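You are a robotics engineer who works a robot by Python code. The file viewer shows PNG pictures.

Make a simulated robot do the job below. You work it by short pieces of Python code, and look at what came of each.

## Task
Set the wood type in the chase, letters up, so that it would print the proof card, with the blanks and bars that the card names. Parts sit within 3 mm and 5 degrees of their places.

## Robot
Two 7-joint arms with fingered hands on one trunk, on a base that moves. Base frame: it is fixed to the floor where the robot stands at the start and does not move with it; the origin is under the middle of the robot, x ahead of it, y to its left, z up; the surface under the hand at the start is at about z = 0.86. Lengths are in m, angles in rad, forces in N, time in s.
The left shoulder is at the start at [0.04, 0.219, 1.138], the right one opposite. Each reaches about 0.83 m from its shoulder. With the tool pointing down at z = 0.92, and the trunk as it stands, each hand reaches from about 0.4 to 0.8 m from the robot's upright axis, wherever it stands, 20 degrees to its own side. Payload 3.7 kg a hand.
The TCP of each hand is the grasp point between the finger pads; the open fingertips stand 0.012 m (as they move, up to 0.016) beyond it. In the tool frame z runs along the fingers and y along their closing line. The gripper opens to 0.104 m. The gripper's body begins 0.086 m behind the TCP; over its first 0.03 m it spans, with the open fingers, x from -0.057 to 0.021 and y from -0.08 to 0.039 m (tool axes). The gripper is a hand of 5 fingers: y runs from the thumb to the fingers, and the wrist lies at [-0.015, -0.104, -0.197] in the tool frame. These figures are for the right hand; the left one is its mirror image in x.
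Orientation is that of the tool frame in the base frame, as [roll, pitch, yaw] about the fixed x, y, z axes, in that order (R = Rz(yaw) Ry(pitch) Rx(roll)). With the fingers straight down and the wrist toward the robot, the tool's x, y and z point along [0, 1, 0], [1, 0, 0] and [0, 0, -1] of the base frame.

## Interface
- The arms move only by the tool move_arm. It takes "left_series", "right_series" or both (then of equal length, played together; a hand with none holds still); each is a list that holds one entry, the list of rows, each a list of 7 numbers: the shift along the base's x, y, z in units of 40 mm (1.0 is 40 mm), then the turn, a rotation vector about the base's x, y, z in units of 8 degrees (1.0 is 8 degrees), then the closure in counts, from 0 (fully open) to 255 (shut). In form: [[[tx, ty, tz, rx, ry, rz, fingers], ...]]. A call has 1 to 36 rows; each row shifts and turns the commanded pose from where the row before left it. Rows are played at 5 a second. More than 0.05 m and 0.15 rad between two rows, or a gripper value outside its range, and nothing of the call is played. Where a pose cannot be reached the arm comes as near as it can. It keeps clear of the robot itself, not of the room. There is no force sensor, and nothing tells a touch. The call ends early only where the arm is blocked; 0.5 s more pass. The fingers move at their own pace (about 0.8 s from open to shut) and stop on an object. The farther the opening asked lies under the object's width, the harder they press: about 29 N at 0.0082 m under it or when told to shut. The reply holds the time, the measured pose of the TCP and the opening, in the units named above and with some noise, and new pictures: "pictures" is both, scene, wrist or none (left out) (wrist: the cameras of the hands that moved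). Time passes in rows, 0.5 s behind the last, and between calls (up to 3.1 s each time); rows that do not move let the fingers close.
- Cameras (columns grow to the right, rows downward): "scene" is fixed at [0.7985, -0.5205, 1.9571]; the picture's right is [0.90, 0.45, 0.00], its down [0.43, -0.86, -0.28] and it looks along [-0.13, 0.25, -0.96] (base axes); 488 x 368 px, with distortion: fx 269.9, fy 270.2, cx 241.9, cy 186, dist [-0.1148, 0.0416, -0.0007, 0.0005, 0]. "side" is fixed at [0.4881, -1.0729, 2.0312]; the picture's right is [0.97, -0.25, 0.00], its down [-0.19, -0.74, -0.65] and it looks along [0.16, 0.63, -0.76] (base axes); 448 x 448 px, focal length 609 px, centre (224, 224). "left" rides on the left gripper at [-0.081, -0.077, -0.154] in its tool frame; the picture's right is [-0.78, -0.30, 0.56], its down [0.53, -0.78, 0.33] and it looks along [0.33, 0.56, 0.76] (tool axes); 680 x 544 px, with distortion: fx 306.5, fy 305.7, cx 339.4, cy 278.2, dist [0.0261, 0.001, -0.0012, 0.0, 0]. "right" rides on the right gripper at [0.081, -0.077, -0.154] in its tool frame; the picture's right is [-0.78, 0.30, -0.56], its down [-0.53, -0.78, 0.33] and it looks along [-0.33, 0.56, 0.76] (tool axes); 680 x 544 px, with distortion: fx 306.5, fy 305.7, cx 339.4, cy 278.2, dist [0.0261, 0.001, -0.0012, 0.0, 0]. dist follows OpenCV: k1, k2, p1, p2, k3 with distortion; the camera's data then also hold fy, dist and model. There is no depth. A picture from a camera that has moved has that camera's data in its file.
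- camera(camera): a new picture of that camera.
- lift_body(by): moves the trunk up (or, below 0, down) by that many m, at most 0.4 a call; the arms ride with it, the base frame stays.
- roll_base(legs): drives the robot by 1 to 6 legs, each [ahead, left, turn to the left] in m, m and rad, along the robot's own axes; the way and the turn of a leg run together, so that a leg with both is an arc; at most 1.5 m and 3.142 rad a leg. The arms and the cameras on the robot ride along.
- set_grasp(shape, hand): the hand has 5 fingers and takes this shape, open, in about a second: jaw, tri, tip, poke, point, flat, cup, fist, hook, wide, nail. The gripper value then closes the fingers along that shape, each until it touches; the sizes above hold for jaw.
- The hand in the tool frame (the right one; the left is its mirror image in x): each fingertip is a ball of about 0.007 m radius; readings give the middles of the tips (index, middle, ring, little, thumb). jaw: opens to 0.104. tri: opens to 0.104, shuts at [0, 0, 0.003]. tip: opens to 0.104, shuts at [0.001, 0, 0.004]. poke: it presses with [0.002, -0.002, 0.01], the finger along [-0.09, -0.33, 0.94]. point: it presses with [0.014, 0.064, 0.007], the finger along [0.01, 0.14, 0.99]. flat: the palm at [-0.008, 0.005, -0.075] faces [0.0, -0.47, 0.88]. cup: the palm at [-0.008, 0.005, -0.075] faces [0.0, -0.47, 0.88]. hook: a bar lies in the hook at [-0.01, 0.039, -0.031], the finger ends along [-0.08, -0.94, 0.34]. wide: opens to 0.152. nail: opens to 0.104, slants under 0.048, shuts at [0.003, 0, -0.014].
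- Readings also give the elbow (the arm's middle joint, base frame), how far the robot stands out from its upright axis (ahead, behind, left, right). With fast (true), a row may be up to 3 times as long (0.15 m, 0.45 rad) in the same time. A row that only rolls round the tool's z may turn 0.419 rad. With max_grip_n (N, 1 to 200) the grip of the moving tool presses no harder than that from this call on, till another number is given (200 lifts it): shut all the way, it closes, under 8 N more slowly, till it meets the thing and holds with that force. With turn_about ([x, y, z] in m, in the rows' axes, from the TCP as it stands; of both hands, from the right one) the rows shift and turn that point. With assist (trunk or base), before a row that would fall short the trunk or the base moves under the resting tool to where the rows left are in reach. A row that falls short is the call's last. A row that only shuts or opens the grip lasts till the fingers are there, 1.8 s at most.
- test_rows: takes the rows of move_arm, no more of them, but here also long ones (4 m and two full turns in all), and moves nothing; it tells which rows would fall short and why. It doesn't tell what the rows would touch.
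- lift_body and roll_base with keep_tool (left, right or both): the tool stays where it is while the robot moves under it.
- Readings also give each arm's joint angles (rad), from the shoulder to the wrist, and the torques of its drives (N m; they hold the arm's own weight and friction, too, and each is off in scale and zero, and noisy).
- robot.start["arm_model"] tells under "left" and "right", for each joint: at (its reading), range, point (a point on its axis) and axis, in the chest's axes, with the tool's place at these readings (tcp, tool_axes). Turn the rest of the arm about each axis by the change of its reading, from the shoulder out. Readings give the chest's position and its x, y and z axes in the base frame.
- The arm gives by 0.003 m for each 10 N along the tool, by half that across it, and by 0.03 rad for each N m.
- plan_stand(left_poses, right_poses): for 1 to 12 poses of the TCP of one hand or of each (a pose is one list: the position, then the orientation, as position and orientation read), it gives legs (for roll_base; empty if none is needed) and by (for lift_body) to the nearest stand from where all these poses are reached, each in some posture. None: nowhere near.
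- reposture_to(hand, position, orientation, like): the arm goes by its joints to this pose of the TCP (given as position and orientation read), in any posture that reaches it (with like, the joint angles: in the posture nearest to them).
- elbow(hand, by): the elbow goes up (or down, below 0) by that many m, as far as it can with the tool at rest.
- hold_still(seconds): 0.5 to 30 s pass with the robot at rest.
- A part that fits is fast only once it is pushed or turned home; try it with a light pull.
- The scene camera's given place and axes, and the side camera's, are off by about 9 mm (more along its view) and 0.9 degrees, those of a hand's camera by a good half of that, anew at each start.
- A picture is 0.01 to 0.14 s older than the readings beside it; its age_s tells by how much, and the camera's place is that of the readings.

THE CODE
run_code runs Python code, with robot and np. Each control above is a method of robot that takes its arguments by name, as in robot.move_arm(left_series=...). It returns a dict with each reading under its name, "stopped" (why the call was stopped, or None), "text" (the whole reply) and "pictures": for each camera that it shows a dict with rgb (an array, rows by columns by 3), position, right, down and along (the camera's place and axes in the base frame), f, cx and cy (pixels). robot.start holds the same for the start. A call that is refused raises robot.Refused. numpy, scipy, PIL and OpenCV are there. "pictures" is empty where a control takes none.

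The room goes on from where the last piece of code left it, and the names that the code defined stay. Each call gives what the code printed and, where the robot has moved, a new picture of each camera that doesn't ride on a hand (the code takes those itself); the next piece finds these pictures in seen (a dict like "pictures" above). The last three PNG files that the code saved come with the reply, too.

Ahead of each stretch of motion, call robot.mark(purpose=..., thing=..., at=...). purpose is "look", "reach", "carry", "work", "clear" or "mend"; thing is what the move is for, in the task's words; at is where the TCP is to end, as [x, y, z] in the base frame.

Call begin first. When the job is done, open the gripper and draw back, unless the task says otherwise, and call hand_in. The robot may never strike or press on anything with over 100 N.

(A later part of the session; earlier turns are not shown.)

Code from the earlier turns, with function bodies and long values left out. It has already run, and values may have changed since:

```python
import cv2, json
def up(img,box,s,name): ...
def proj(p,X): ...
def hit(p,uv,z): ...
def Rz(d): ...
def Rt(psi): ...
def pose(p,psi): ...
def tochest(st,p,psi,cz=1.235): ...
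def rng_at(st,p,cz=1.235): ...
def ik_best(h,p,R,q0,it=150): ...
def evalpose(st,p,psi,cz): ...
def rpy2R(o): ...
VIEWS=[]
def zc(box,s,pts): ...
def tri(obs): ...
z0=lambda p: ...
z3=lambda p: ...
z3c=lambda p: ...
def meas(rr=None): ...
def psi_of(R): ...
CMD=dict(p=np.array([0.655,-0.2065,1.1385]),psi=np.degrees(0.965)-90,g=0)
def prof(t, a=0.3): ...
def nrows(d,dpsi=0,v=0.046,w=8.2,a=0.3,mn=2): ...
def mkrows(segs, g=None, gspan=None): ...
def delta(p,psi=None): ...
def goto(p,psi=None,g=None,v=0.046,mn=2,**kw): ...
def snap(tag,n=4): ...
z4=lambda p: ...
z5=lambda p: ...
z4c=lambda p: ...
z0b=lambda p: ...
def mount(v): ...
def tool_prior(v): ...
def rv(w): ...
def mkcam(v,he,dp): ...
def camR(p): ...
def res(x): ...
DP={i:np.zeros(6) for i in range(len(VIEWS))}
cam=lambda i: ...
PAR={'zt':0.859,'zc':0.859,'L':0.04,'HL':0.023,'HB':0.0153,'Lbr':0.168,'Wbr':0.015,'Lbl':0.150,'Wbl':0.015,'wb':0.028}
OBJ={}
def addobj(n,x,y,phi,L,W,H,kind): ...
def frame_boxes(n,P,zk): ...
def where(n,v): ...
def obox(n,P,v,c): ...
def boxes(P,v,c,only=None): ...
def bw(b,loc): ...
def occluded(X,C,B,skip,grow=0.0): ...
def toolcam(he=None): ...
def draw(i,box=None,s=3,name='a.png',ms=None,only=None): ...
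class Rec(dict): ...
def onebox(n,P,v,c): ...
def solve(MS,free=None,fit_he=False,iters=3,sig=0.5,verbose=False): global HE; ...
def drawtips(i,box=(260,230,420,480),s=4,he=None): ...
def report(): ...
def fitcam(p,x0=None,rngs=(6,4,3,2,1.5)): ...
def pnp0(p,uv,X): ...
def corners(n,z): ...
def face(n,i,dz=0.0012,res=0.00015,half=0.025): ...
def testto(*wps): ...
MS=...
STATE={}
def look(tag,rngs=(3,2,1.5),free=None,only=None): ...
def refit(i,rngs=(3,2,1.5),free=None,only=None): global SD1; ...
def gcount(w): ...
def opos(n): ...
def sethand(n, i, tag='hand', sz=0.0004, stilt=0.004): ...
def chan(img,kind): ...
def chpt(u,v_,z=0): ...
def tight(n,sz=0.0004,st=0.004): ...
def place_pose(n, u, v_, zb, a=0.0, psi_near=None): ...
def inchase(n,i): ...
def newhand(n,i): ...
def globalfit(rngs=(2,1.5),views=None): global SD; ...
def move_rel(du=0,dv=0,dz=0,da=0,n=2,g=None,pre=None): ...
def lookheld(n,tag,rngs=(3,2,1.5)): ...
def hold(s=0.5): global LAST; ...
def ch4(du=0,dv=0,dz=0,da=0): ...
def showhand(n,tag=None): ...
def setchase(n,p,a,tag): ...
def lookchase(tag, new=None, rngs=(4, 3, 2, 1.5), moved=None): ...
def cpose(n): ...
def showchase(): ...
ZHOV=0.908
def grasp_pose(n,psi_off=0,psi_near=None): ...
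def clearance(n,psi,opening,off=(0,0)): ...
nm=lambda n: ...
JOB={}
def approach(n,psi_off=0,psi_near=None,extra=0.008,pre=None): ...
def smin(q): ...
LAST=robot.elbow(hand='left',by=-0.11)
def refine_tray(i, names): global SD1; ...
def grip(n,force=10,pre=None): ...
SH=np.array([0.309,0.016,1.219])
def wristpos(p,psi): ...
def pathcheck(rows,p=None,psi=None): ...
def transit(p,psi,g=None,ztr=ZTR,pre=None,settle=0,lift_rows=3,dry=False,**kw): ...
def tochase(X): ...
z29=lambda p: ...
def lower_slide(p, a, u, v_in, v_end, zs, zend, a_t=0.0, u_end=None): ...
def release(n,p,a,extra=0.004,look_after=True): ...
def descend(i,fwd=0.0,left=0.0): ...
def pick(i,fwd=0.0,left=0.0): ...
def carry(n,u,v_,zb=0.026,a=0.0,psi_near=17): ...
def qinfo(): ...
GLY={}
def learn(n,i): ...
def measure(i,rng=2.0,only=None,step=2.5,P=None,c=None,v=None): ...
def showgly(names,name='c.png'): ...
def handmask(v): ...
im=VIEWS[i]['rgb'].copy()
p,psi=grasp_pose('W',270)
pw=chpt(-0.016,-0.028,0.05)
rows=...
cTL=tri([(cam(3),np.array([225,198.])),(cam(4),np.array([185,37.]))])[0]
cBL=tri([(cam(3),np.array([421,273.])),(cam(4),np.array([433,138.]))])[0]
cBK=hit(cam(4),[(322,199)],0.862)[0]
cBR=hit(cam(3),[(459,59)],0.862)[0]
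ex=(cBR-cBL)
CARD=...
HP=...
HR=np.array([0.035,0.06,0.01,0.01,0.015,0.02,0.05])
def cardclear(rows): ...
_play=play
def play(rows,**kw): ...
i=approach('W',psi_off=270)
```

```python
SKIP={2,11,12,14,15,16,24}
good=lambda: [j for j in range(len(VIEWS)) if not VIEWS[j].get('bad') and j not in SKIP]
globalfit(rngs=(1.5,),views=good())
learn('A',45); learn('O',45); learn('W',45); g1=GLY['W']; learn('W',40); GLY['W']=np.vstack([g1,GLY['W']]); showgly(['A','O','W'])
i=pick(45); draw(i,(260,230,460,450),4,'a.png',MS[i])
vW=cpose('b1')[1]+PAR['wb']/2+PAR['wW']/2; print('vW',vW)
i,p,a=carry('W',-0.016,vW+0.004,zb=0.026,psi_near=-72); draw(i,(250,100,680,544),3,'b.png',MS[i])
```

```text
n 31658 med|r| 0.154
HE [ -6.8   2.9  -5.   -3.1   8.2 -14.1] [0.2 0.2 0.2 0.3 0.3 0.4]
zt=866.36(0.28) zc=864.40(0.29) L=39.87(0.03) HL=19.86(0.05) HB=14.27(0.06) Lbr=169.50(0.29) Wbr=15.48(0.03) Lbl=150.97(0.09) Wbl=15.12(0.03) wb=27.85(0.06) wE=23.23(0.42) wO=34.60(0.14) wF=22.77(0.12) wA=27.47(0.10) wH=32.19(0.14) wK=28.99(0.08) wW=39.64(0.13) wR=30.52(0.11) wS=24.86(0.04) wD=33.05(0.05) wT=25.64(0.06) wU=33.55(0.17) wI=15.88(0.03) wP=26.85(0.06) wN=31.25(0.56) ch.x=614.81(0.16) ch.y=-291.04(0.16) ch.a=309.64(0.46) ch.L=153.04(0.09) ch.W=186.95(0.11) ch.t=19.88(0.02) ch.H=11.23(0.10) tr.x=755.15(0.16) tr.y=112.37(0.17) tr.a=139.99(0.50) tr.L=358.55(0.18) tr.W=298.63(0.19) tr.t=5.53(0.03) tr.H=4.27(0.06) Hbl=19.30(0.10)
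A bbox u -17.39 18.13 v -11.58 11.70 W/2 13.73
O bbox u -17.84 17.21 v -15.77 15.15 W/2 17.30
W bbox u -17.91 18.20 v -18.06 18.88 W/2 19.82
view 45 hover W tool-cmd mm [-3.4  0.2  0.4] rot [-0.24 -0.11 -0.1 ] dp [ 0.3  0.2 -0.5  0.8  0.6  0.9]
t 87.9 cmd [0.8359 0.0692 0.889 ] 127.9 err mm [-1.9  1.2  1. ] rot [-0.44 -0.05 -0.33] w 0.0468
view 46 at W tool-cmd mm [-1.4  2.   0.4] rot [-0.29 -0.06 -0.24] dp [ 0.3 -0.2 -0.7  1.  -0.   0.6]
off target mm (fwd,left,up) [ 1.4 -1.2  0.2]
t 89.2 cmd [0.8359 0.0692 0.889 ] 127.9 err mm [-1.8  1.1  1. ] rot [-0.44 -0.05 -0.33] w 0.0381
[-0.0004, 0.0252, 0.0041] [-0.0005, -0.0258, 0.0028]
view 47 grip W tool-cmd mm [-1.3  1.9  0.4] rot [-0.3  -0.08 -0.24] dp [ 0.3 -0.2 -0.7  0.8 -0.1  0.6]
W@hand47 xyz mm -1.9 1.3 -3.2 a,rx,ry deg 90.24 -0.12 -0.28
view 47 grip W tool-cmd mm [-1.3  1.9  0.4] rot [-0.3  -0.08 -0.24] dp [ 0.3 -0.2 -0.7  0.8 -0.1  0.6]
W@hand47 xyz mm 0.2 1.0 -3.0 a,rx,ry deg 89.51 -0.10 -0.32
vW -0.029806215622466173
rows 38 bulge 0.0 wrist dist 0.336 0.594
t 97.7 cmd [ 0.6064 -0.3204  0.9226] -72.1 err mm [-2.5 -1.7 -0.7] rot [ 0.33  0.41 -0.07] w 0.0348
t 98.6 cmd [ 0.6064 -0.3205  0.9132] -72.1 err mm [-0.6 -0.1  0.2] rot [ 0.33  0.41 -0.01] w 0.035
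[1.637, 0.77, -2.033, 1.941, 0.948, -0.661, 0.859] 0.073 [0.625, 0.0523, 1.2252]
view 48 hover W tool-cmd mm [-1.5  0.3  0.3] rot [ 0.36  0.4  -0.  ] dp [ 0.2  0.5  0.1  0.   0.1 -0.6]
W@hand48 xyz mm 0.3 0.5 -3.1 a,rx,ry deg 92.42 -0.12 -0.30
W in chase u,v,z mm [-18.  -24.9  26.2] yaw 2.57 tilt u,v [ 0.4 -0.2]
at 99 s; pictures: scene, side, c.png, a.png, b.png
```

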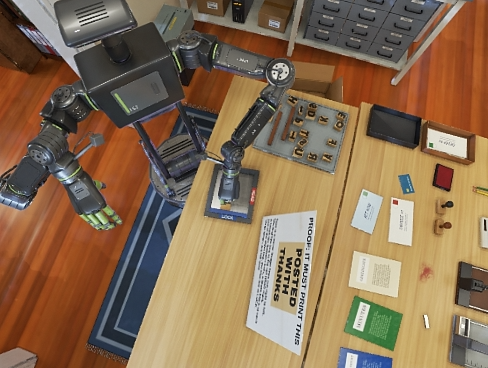

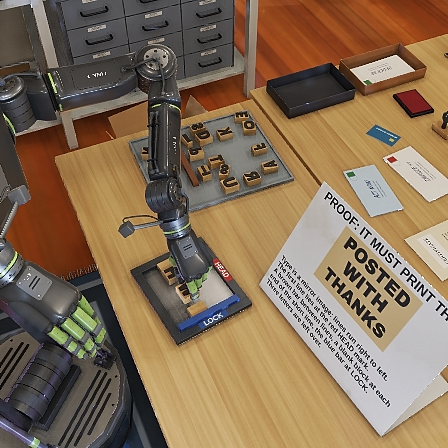

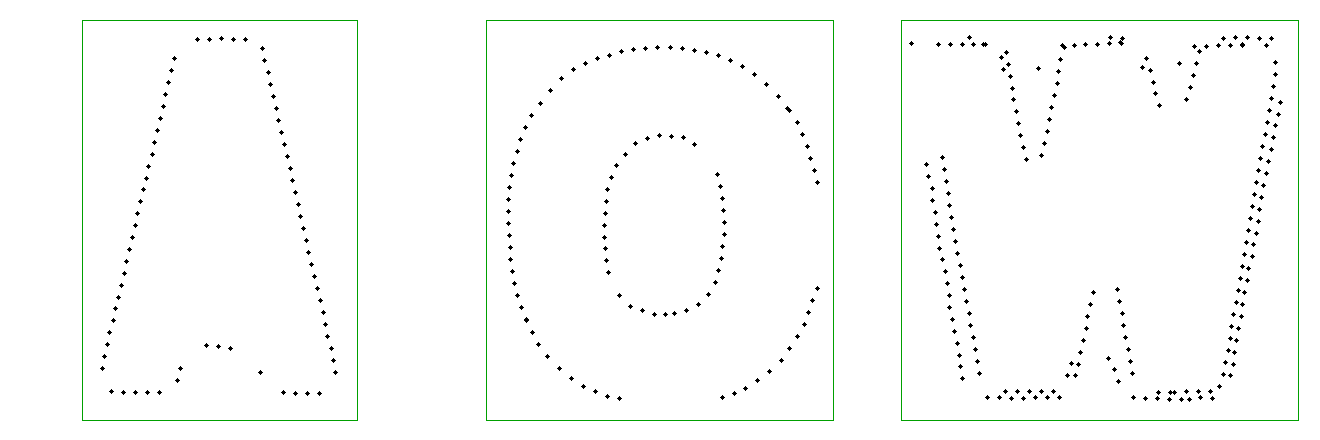

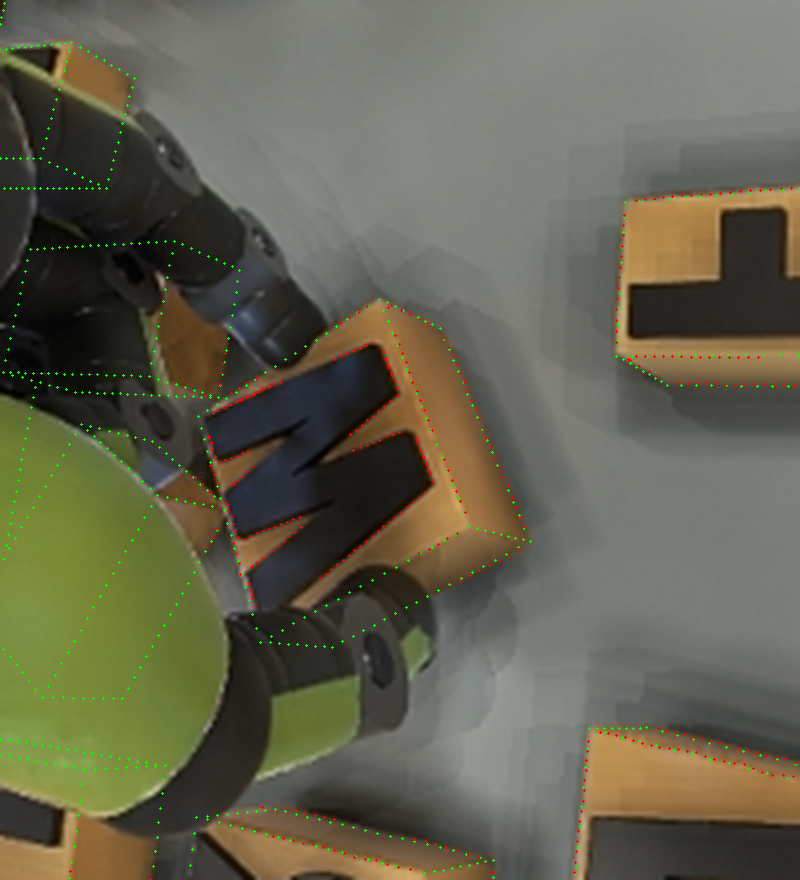

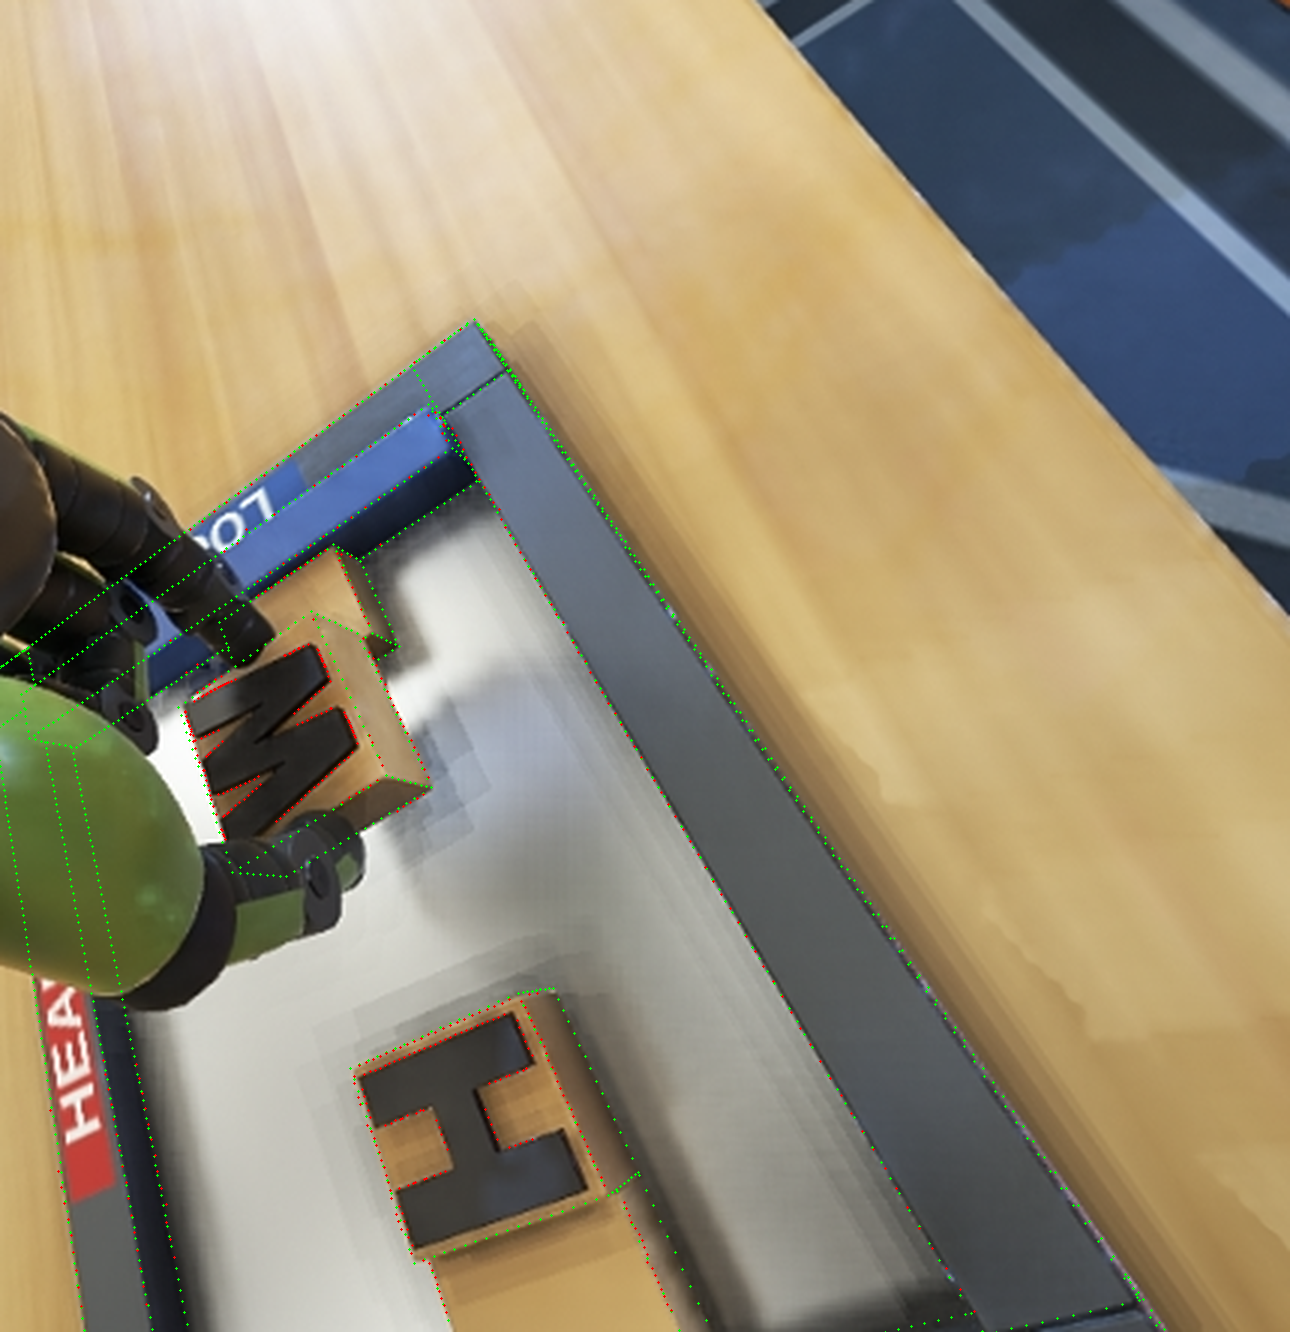

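```python
learn('W',45); TIPZ=0.013
refit(48,(2,1.5),free=lambda k:k.startswith('W@hand48')); showhand('W'); p,a=inchase('W',48)
def zrel(n,over): return max(0.0003,over+0.001-(PAR[OBJ[n]['H']]-(TIPZ+PAR[n+'@'+STATE[n]+'.z'])))
zr=zrel('W',PAR['HB']); print(zr)
lower_slide(p,a,-0.016,-0.026,-0.0308,zr,zr)
i,p,a=lookheld('W','down W'); draw(i,(260,230,460,450),4,'a.png',MS[i]); print(LAST['left_fingertips'])
```

```text
view 48 hover W tool-cmd mm [-1.5  0.4  0.3] rot [ 0.36  0.4  -0.  ] dp [ 0.2  0.5  0.1  0.   0.1 -0.6]
W@hand48 xyz mm 0.4 0.3 -3.3 a,rx,ry deg 92.28 -0.17 -0.26
W in chase u,v,z mm [-18.2 -24.9  26. ] yaw 2.43 tilt u,v [ 0.4 -0.2]
0.00513929131459975
t 100.5 cmd [ 0.6103 -0.3254  0.8923] -74.5 err mm [ 0.5  0.3 -0. ] rot [ 0.14  0.28 -0.05] w 0.0348
view 49 down W tool-cmd mm [-0.4  0.8 -0.1] rot [ 0.13  0.29 -0.16] dp [-0.1  0.7 -0.2  0.2  0.2 -0.7]
W@hand49 xyz mm -1.0 0.8 -3.3 a,rx,ry deg 91.83 -0.16 -0.26
W in chase u,v,z mm [-14.2 -29.5   4.6] yaw -0.61 tilt u,v [0.4 0. ]
[[0.0009, 0.025, 0.0037], [0.0083, -0.0025, -0.0577], [0.0251, -0.0033, -0.0655], [0.0376, -0.0045, -0.0706], [-0.0008, -0.0259, 0.0028]]
at 100 s; pictures: scene, side, a.png
```

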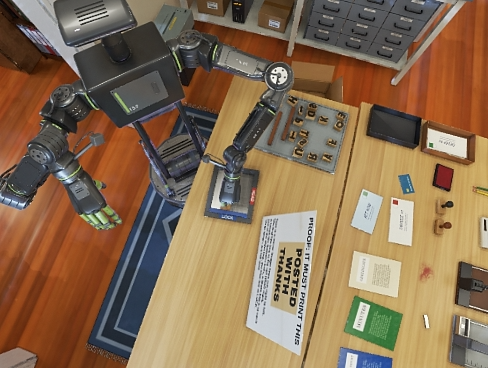

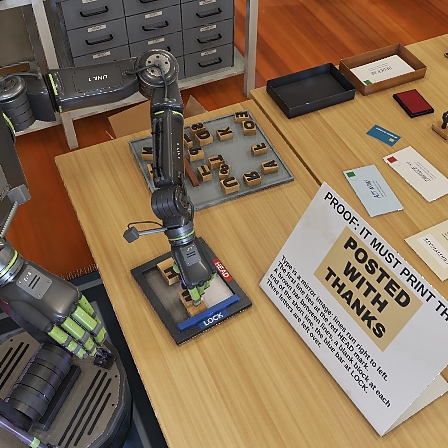

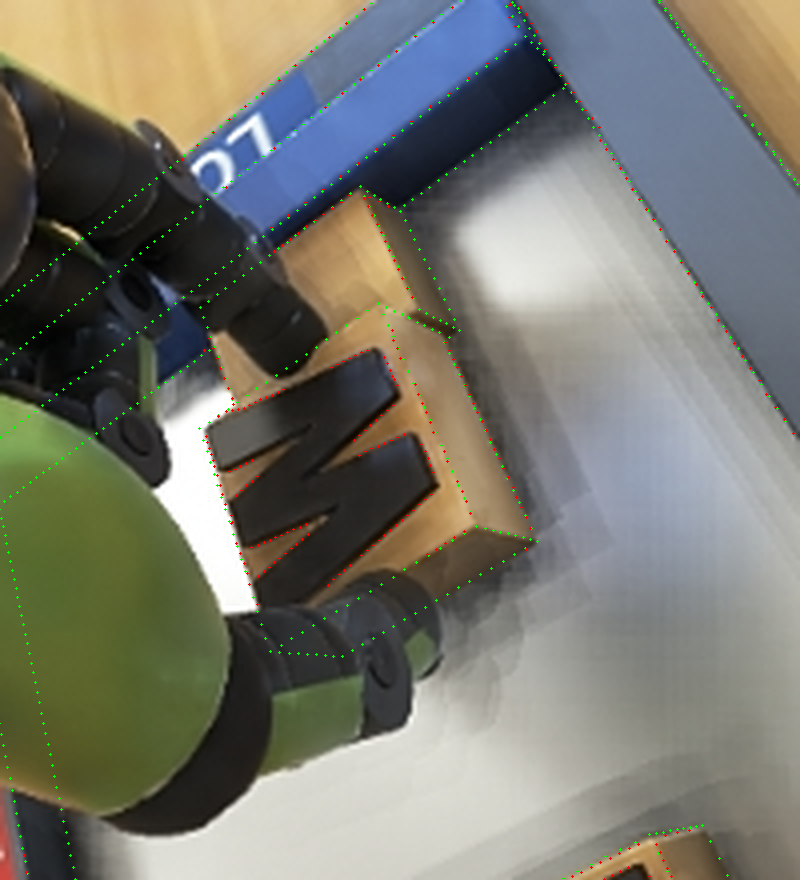

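```python
play(mkrows([(ch4(-0.0016,0.0007,0.0003),0,2)]))
i=release('W',(-0.016,-0.0295),0); draw(i,(260,200,500,544),4,'a.png',MS[i]); print(LAST['left_fingertips'])
```

```text
t 101.1 cmd [ 0.6085 -0.3252  0.8926] -74.5 err mm [-1.4  0.6 -0.4] rot [ 0.29  0.38 -0.11] w 0.0348
t 102.5 cmd [ 0.6085 -0.3252  0.8926] -74.5 err mm [-1.3  0.4 -0.1] rot [ 0.26  0.25 -0.1 ] w 0.0427
view 50 rel W tool-cmd mm [-0.7 -0.1 -0.2] rot [ 0.21  0.31 -0.17] dp [ 1.  -0.2  0.2 -0.4  0.1 -0.3]
  blue u -0.2 v -85.8 a -90.2  sd 0.33 0.65 0.7
  b2   u -15.8 v 77.8 a -2.4  sd 0.60 5.00 3.6
  b1   u -16.5 v -63.2 a 0.4  sd 0.20 0.48 1.3
  H1   u -16.1 v 49.6 a -0.1  sd 0.11 0.30 0.3
  W    u -15.4 v -29.0 a -0.2  sd 0.14 0.27 0.4
[[0.0, 0.0289, 0.0043], [0.007, -0.0032, -0.0489], [0.0248, -0.0068, -0.0569], [0.0379, -0.0064, -0.0625], [-0.0012, -0.0306, 0.0026]]
at 103 s; pictures: scene, side, a.png
```

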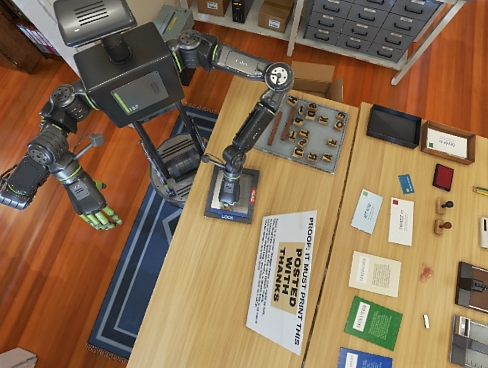

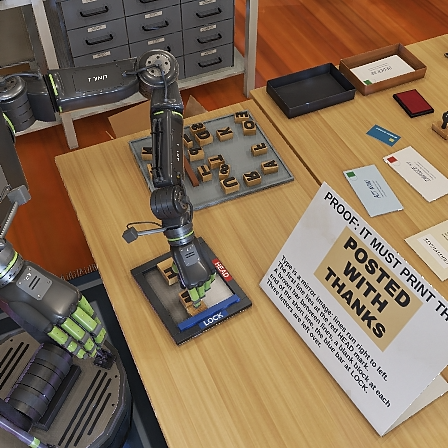

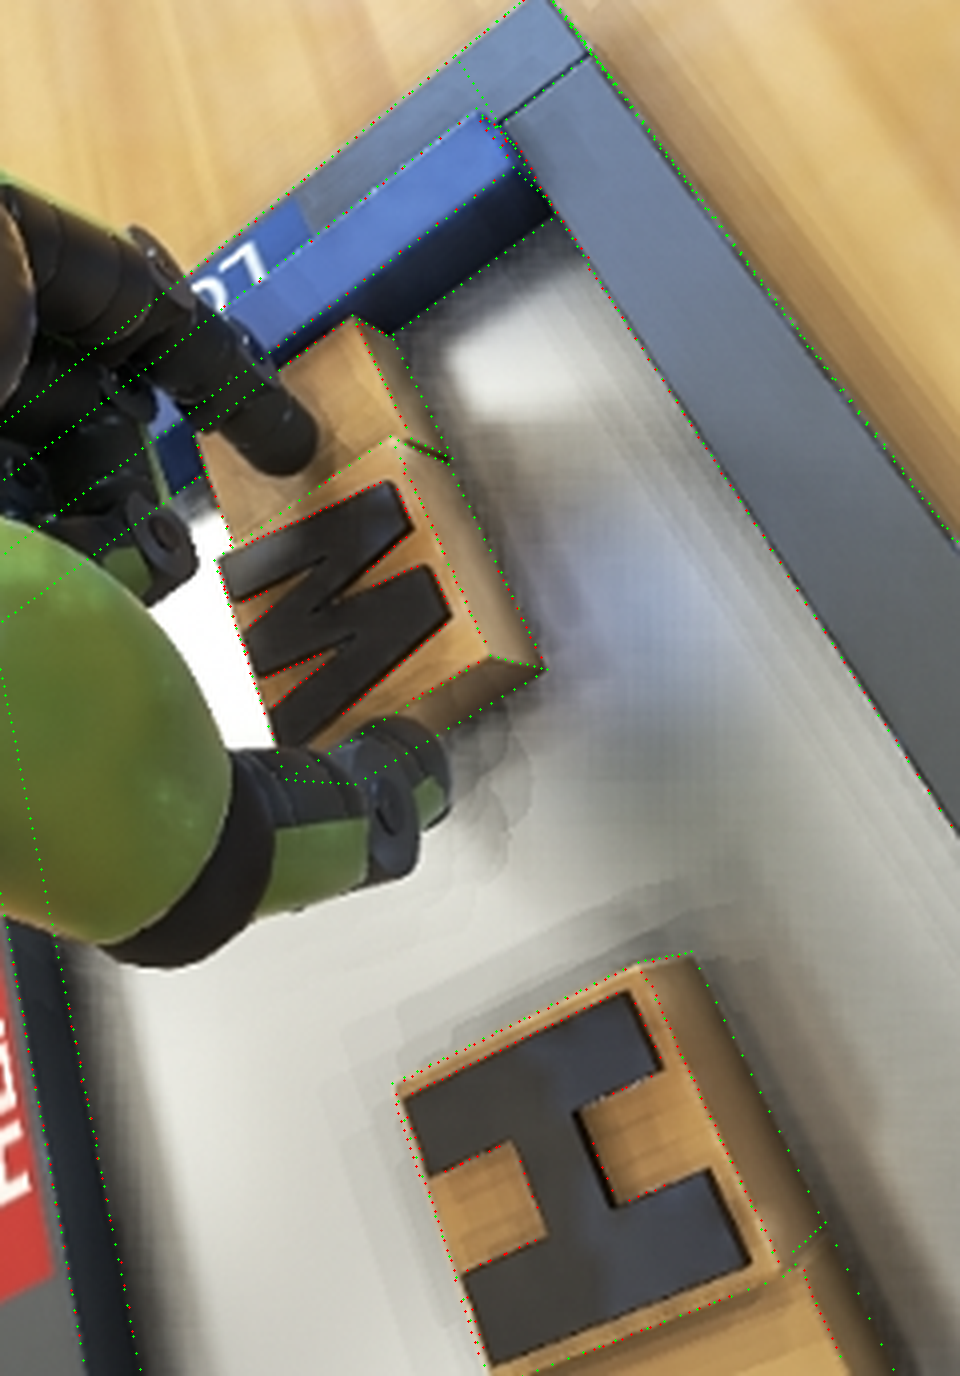

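```python
k='b2@'+STATE['b2']; PAR[k+'.y']=0.0796; PAR[k+'.a']=0
for n in('br1','br2'):
    p,psi=grasp_pose(n); print(n,p.round(4),round(psi,1),'wrist',np.linalg.norm(wristpos(p,psi)-SH).round(3))
    for f,l in((0,0),(-0.002,0),(-0.002,-0.003),(0,-0.005)): print(f,l,end=' '); clearance(n,psi,0.0155+0.008,(Rz(psi)@[f,l,0])[:2])
for n in('P','D','T1','T2','T3','I','S1','S2','O','E','K','N','H2','A'):
    for off in((0,270) if n in 'PDA' else ((0,180) if n in('O','I','S2') else (0,))):
        p,psi=grasp_pose(n,off,0); print(n,off,round(psi,1),'wrist',np.linalg.norm(wristpos(p,psi)-SH).round(3),end=' '); clearance(n,psi,PAR[OBJ[n]['L' if off%180==0 else 'W']]+0.008)
```

```text
br1 [0.6878 0.1072 0.8836] 8.0 wrist 0.32
0 0 finger clearance (index, thumb): ['P 2.5', 'br2 15.9']
-0.002 0 finger clearance (index, thumb): ['P 2.7', 'br2 13.9']
-0.002 -0.003 finger clearance (index, thumb): ['P 5.7', 'br2 13.9']
0 -0.005 finger clearance (index, thumb): ['P 7.5', 'br2 15.9']
br2 [0.6444 0.0583 0.8836] 7.8 wrist 0.272
0 0 finger clearance (index, thumb): ['br1 16.1', 'T3 19.0']
-0.002 0 finger clearance (index, thumb): ['br1 18.1', 'T3 18.4']
-0.002 -0.003 finger clearance (index, thumb): ['br1 18.1', 'T3 21.4']
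0 -0.005 finger clearance (index, thumb): ['br1 16.1', 'T3 23.8']
P 0 -177.8 wrist 0.546 finger clearance (index, thumb): ['br1 -6.1', 'T1 26.0']
P 270 92.2 wrist 0.425 finger clearance (index, thumb): ['I 9.5', 'T1 18.9']
D 0 -166.8 wrist 0.6 finger clearance (index, thumb): ['I 1.5', 'K 2.2']
D 270 103.2 wrist 0.484 finger clearance (index, thumb): ['S1 -5.6', 'P 21.9']
T1 0 6.4 wrist 0.389 finger clearance (index, thumb): ['S2 24.7', 'T2 3.1']
T2 0 -81.3 wrist 0.463 finger clearance (index, thumb): ['br1 20.4', 'T1 19.0']
T3 0 -85.5 wrist 0.375 finger clearance (index, thumb): ['br2 26.3', 'N 15.6']
I 0 -73.9 wrist 0.495 finger clearance (index, thumb): ['P 8.8', 'H2 16.6']
I 180 106.1 wrist 0.442 finger clearance (index, thumb): ['H2 16.6', 'P 8.8']
S1 0 10.1 wrist 0.42 finger clearance (index, thumb): ['D 19.1', 'I 8.7']
S2 0 -110.9 wrist 0.554 finger clearance (index, thumb): ['U -0.3', 'T1 -2.0']
S2 180 69.1 wrist 0.447 finger clearance (index, thumb): ['T1 -2.0', 'U -0.3']
O 0 -98.4 wrist 0.692 finger clearance (index, thumb): ['K 42.1', 'E -3.6']
O 180 81.6 wrist 0.578 finger clearance (index, thumb): ['E -3.6', 'K 42.1']
E 0 -9.2 wrist 0.562 finger clearance (index, thumb): ['O 19.1', 'O 33.3']
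K 0 10.0 wrist 0.463 finger clearance (index, thumb): ['O 18.4', 'D 1.7']
N 0 -15.6 wrist 0.306 finger clearance (index, thumb): ['br2 10.1', 'T3 54.2']
H2 0 -11.6 wrist 0.37 finger clearance (index, thumb): ['I 3.9', 'N 41.2']
A 0 -175.9 wrist 0.713 finger clearance (index, thumb): ['R 5.9', 'F 58.6']
A 270 94.1 wrist 0.609 finger clearance (index, thumb): ['F 31.3', 'R 32.4']
at 103 s; pictures: none, as the robot has not moved
```

```python
DEPTH=0.0015
i=approach('br1'); qinfo()
i=pick(i,fwd=-0.001,left=-0.002); draw(i,(250,150,680,544),3,'a.png',MS[i])
i,p,a=carry('br1',0.0175,0.0105,zb=0.028); draw(i,(250,100,680,544),3,'b.png',MS[i])
```

```text
finger clearance (index, thumb): ['P 2.5', 'br2 15.9']
rows 18 bulge 0.0 wrist dist 0.275 0.392
t 107.4 cmd [0.6878 0.1072 0.908 ] 8.0 err mm [-1.7 -0.4  0.4] rot [-0.34  0.33 -0.3 ] w 0.023
view 51 hover br1 tool-cmd mm [-1.5  0.5  0.8] rot [-0.35  0.39 -0.35] dp [-0.5  0.3 -0.5 -0.1 -0.  -0.7]
[1.696, 1.946, -2.115, 2.208, 0.611, -1.019, 1.353] 0.09 [0.3972, 0.3187, 1.195]
view 51 hover br1 tool-cmd mm [-1.5  0.5  0.8] rot [-0.36  0.39 -0.35] dp [-0.5  0.3 -0.5 -0.1 -0.  -0.7]
t 108.6 cmd [0.6882 0.1047 0.8817] 8.0 err mm [-0.6  2.5 -1.1] rot [-0.34  0.34 -0.42] w 0.023
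view 52 at br1 tool-cmd mm [-0.9  1.2 -1.1] rot [-0.38  0.4  -0.36] dp [-0.3 -1.  -0.2 -0.2  0.8  0.5]
off target mm (fwd,left,up) [ 0.3  0.8 -1.5]
t 109.5 cmd [0.6882 0.1047 0.8817] 8.0 err mm [-0.3  2.4 -1. ] rot [-0.34  0.33 -0.3 ] w 0.0139
[-0.0012, 0.0137, 0.0043] [0.0001, -0.0123, 0.0024]
view 53 grip br1 tool-cmd mm [-0.6  1.  -1.1] rot [-0.39  0.38 -0.34] dp [-0.2 -1.1 -0.2 -0.3  0.7 -0.4]
br1@hand53 xyz mm -0.2 1.4 -0.0 a,rx,ry deg 0.34 0.34 -0.43
view 53 grip br1 tool-cmd mm [-0.6  1.  -1.1] rot [-0.39  0.38 -0.34] dp [-0.2 -1.1 -0.2 -0.3  0.7 -0.4]
br1@hand53 xyz mm 1.5 1.7 -0.1 a,rx,ry deg -0.29 0.35 -0.38
rows 16 bulge 0.0 wrist dist 0.273 0.395
t 113.9 cmd [ 0.6273 -0.2779  0.9068] 17.8 err mm [-1.6  1.4  1.5] rot [-0.12  0.18  0.06] w 0.0135
[1.529, 0.504, -1.913, 1.887, 0.962, -1.7, 2.381] 0.146 [0.6214, -0.0324, 1.1973]
view 54 hover br1 tool-cmd mm [-1.6  2.   0.5] rot [-0.12  0.18  0.07] dp [-0.4 -0.4 -0.3  0.4  0.4 -0.1]
br1@hand54 xyz mm 1.8 2.1 -0.1 a,rx,ry deg 0.26 0.35 -0.38
br1 in chase u,v,z mm [16.8 13.3 28.5] yaw 0.41 tilt u,v [-0.2 -0.3]
at 114 s; pictures: scene, side, a.png, b.png
```

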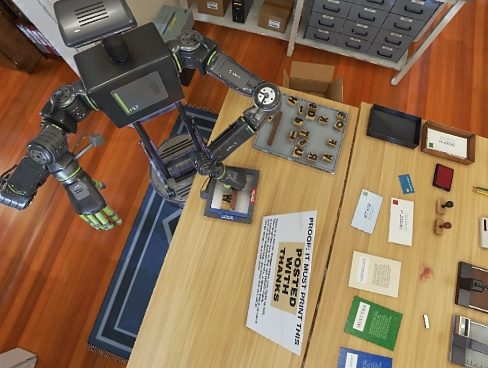

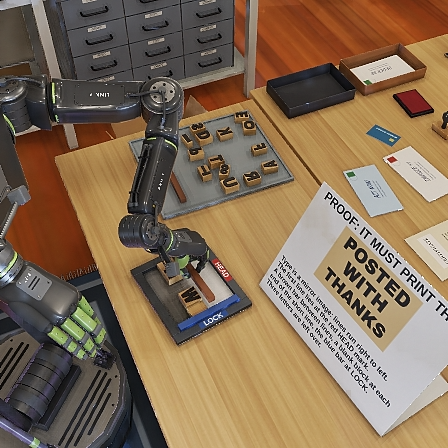

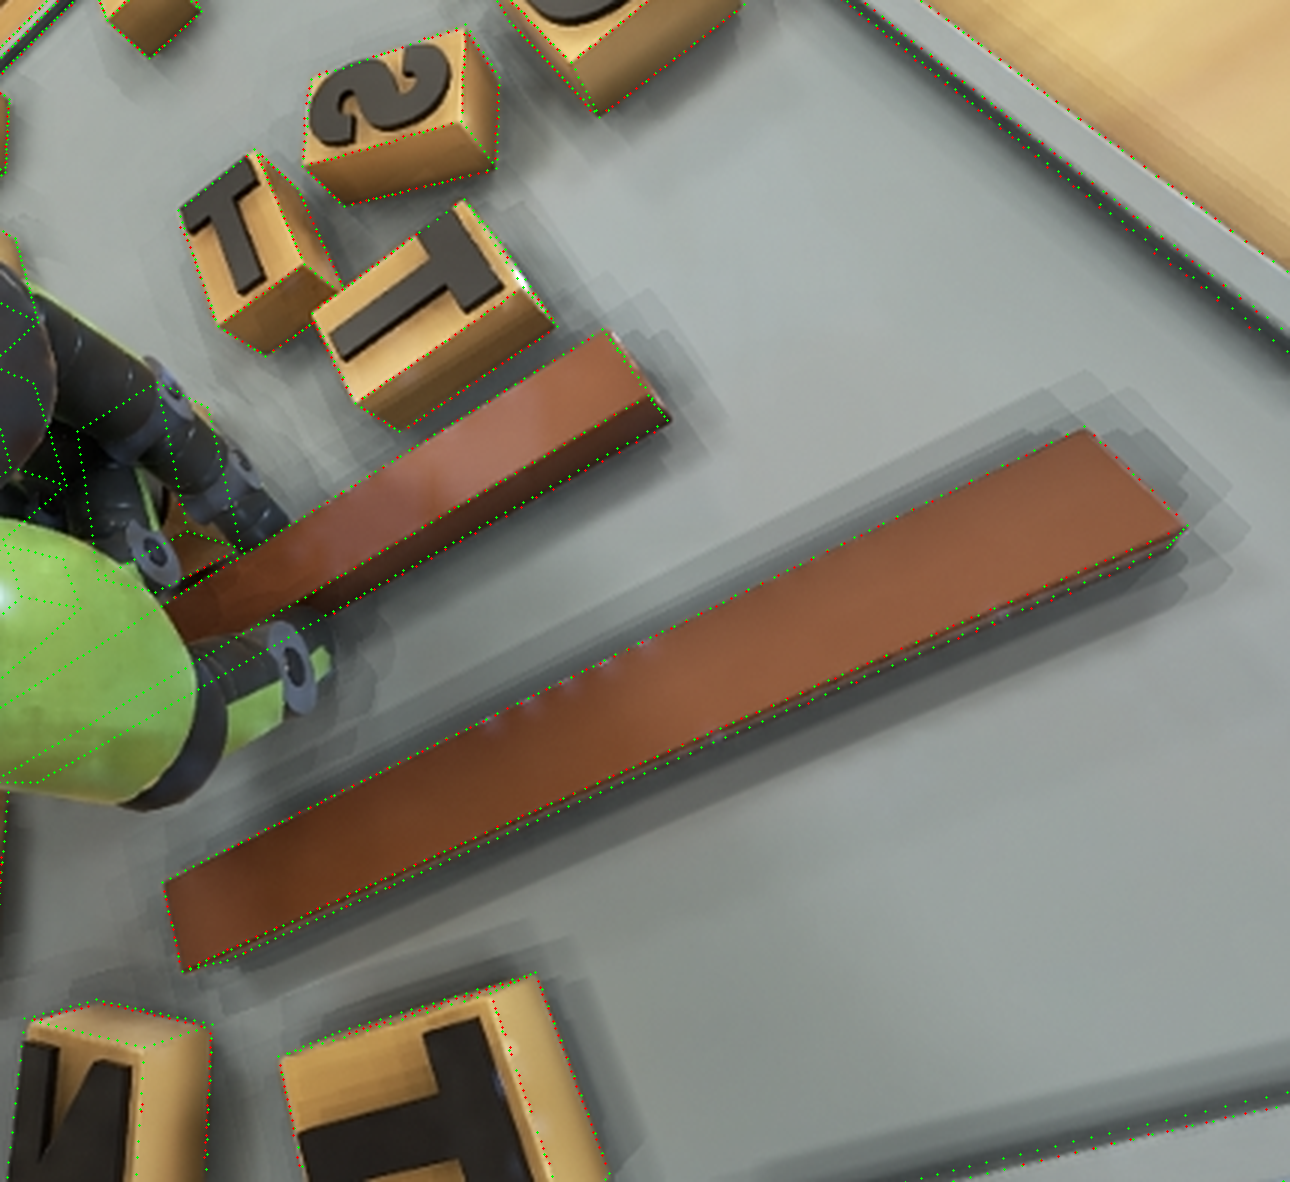

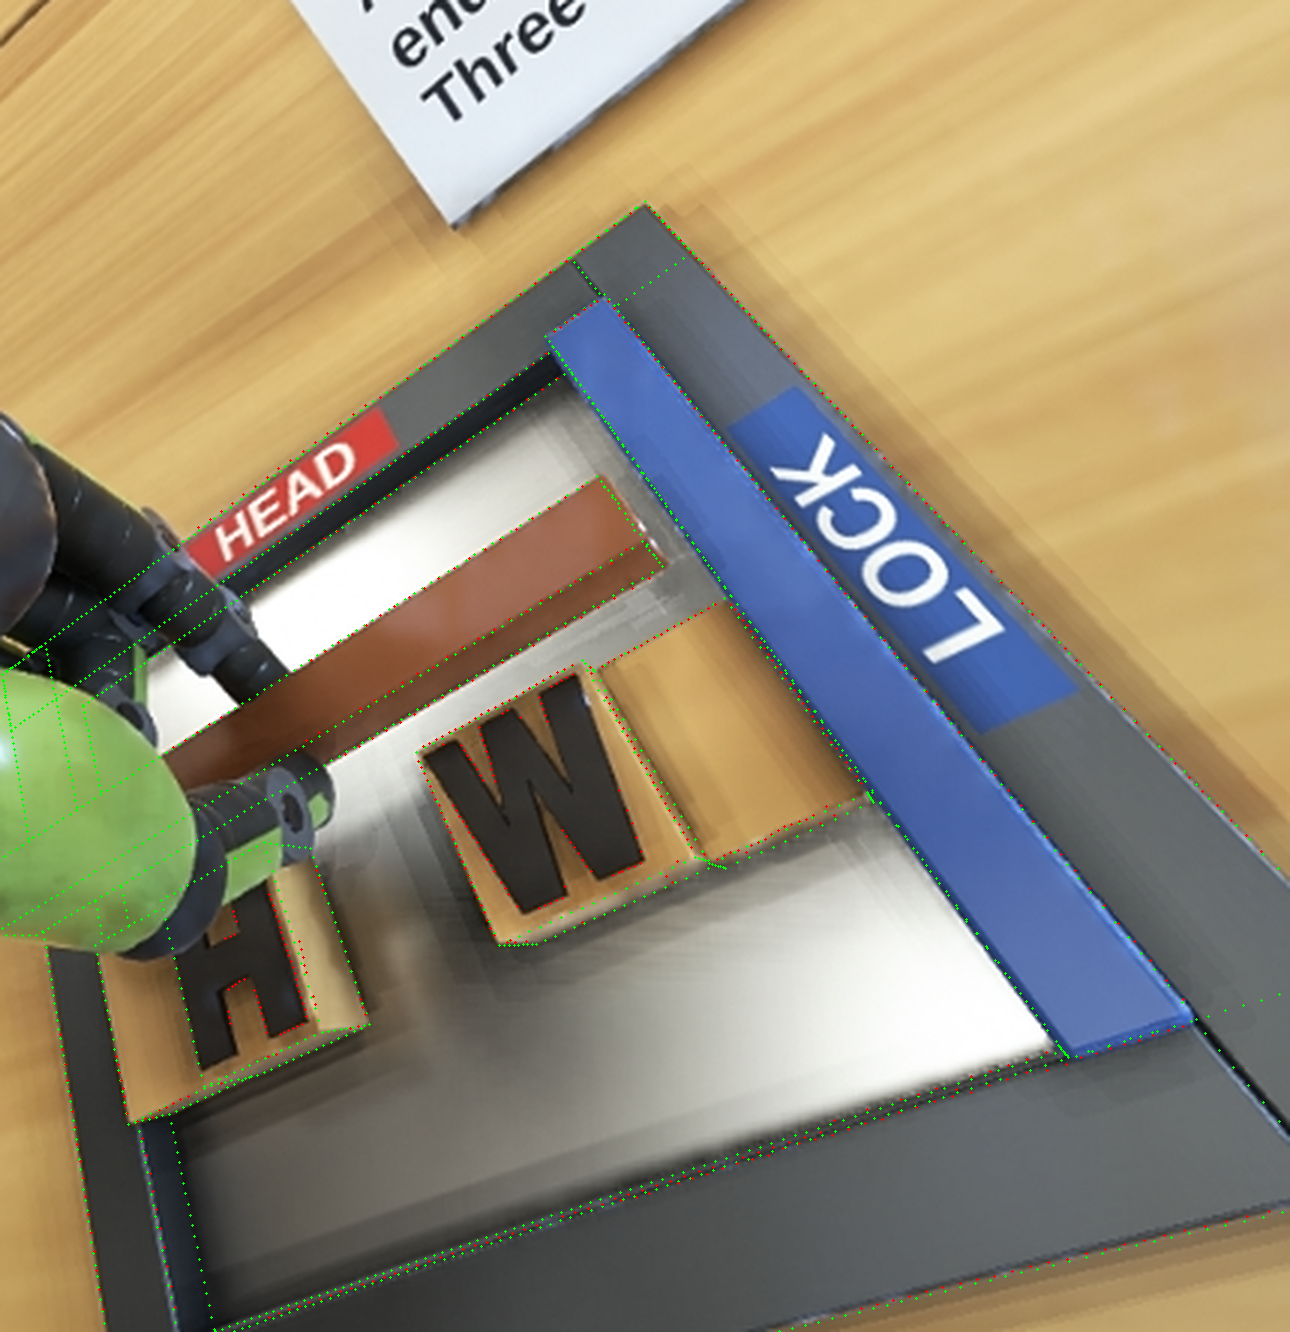

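```python
lower_slide(p,a,0.017,0.0105,0.0074,0.0155,0.0155)
i,p,a=lookheld('br1','low br1'); draw(i,(400,220,540,360),8,'a.png',MS[i]); print(LAST['left_fingertips'])
```

```text
t 115.4 cmd [ 0.6293 -0.2834  0.8938] 17.4 err mm [-0.9  0.4 -0.1] rot [-0.04  0.14  0.02] w 0.0136
view 55 low br1 tool-cmd mm [-0.4  1.2 -0.1] rot [-0.09  0.19 -0.01] dp [ 0.  -0.  -0.3 -0.1  0.9 -0.4]
br1@hand55 xyz mm 1.5 2.1 -0.1 a,rx,ry deg 1.98 0.35 -0.40
br1 in chase u,v,z mm [17.6  6.4 14.9] yaw 1.64 tilt u,v [-0.2 -0.3]
[[-0.0003, 0.0141, 0.0051], [0.0078, -0.0028, -0.0591], [0.0262, -0.006, -0.0662], [0.0377, -0.0044, -0.0715], [0.0001, -0.0123, 0.0024]]
at 116 s; pictures: scene, side, a.png
```

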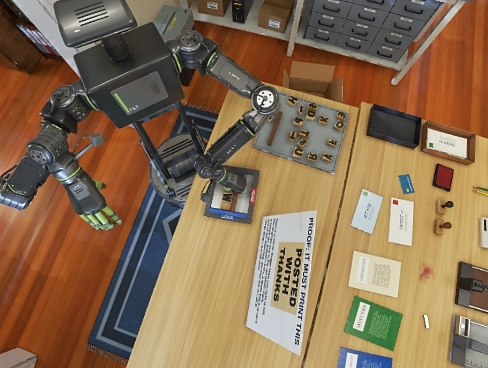

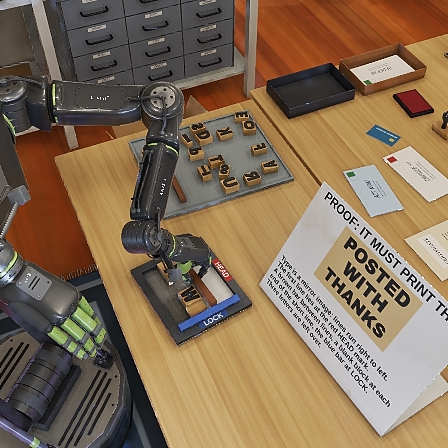

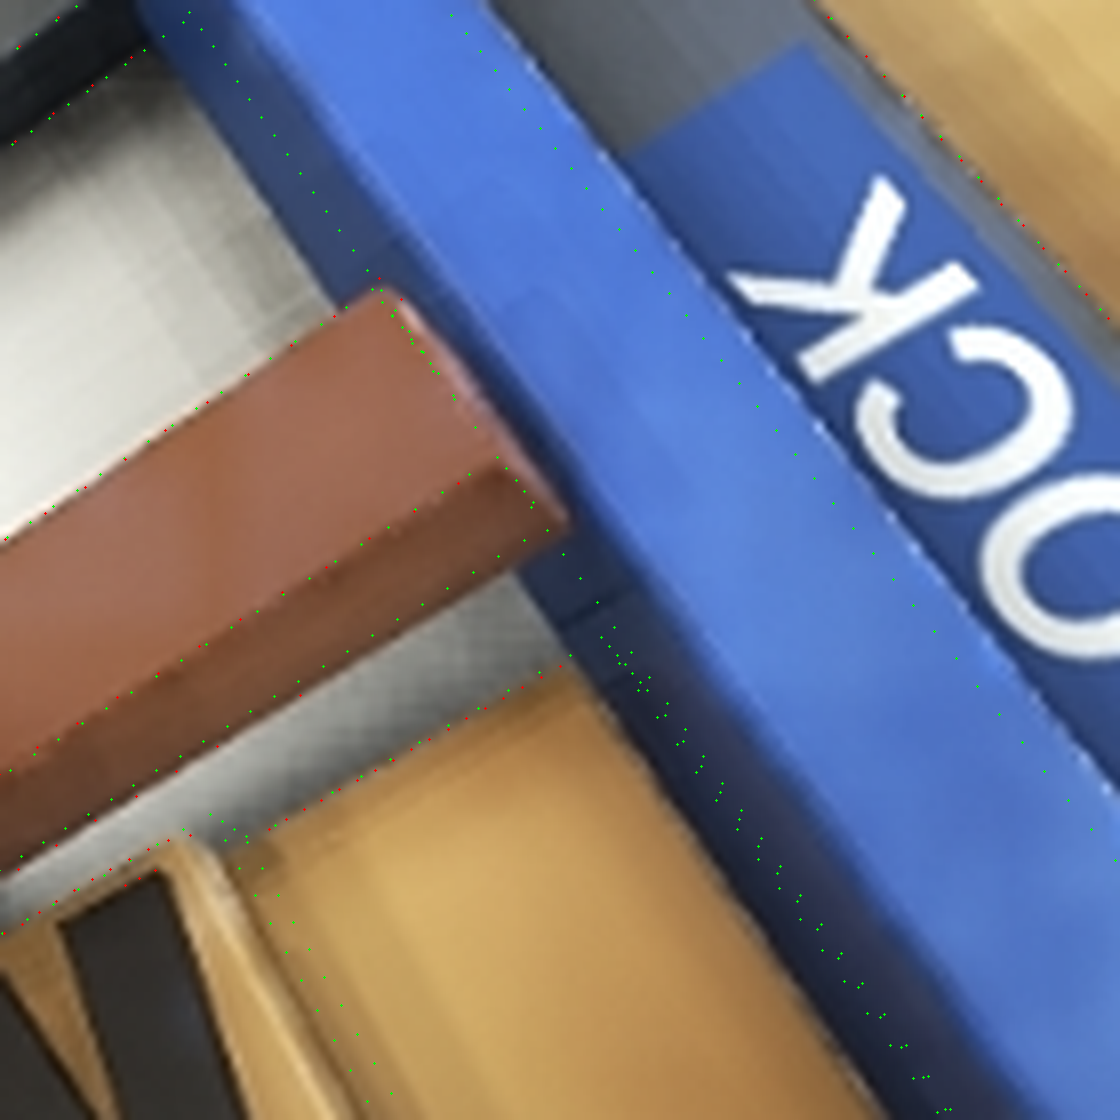

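```python
VIEWS[55]['bad']=True
robot.mark(purpose='carry',thing='brown bar',at=list(map(float,CMD['p']+ch4(-0.003,0.0013,-0.0145)[:3])))
play(mkrows([(ch4(0,0.0012,0,-1.0),0,2),(ch4(dz=-0.0125),1,5)]))
def lookall(n,tag,rngs=(5,3,2,1.5),moved=None):
    v=snap(tag); i=len(VIEWS)-1; DP[i]=np.zeros(6)
    for m,w in list(STATE.items()):
        if w and w.startswith('c') and (moved is None or m in moved):
            k=m+'@'+w; setchase(m,(PAR[k+'.x'],PAR[k+'.y']),np.degrees(PAR[k+'.a']),'c%d'%i)
    newhand(n,i); refit(i,rngs,free=lambda k:k.startswith(n+'@hand%d.'%i) or '@c%d.'%i in k); showhand(n); showchase(); return (i,*inchase(n,i))
i,p,a=lookall('br1','in br1',moved=['blue','b1','W']); draw(i,(280,150,660,500),3,'a.png',MS[i])
```

```text
t 117.2 cmd [ 0.6289 -0.2823  0.8813] 16.4 err mm [-0.3  1.8  0.4] rot [0.11 0.25 0.22] w 0.0142
view 56 in br1 tool-cmd mm [-0.1  2.3  0.4] rot [0.1  0.31 0.24] dp [ 0.   0.6 -0.1  0.8  0.4 -0. ]
br1@hand56 xyz mm 1.2 2.0 -0.0 a,rx,ry deg 2.65 0.33 -0.42
  blue u -0.4 v -85.8 a -90.0  sd 0.10 0.08 0.1
  b2   u -15.8 v 79.6 a 0.0  sd 0.00 0.00 0.0
  b1   u -16.1 v -63.5 a -0.1  sd 0.13 5.00 0.9
  H1   u -16.1 v 49.6 a -0.1  sd 0.00 0.00 0.0
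  W    u -15.1 v -27.5 a 0.0  sd 0.11 0.12 0.4
br1 in chase u,v,z mm [18.1  8.4  2.9] yaw 1.56 tilt u,v [-0.2 -0.5]
at 117 s; pictures: scene, side, a.png
```

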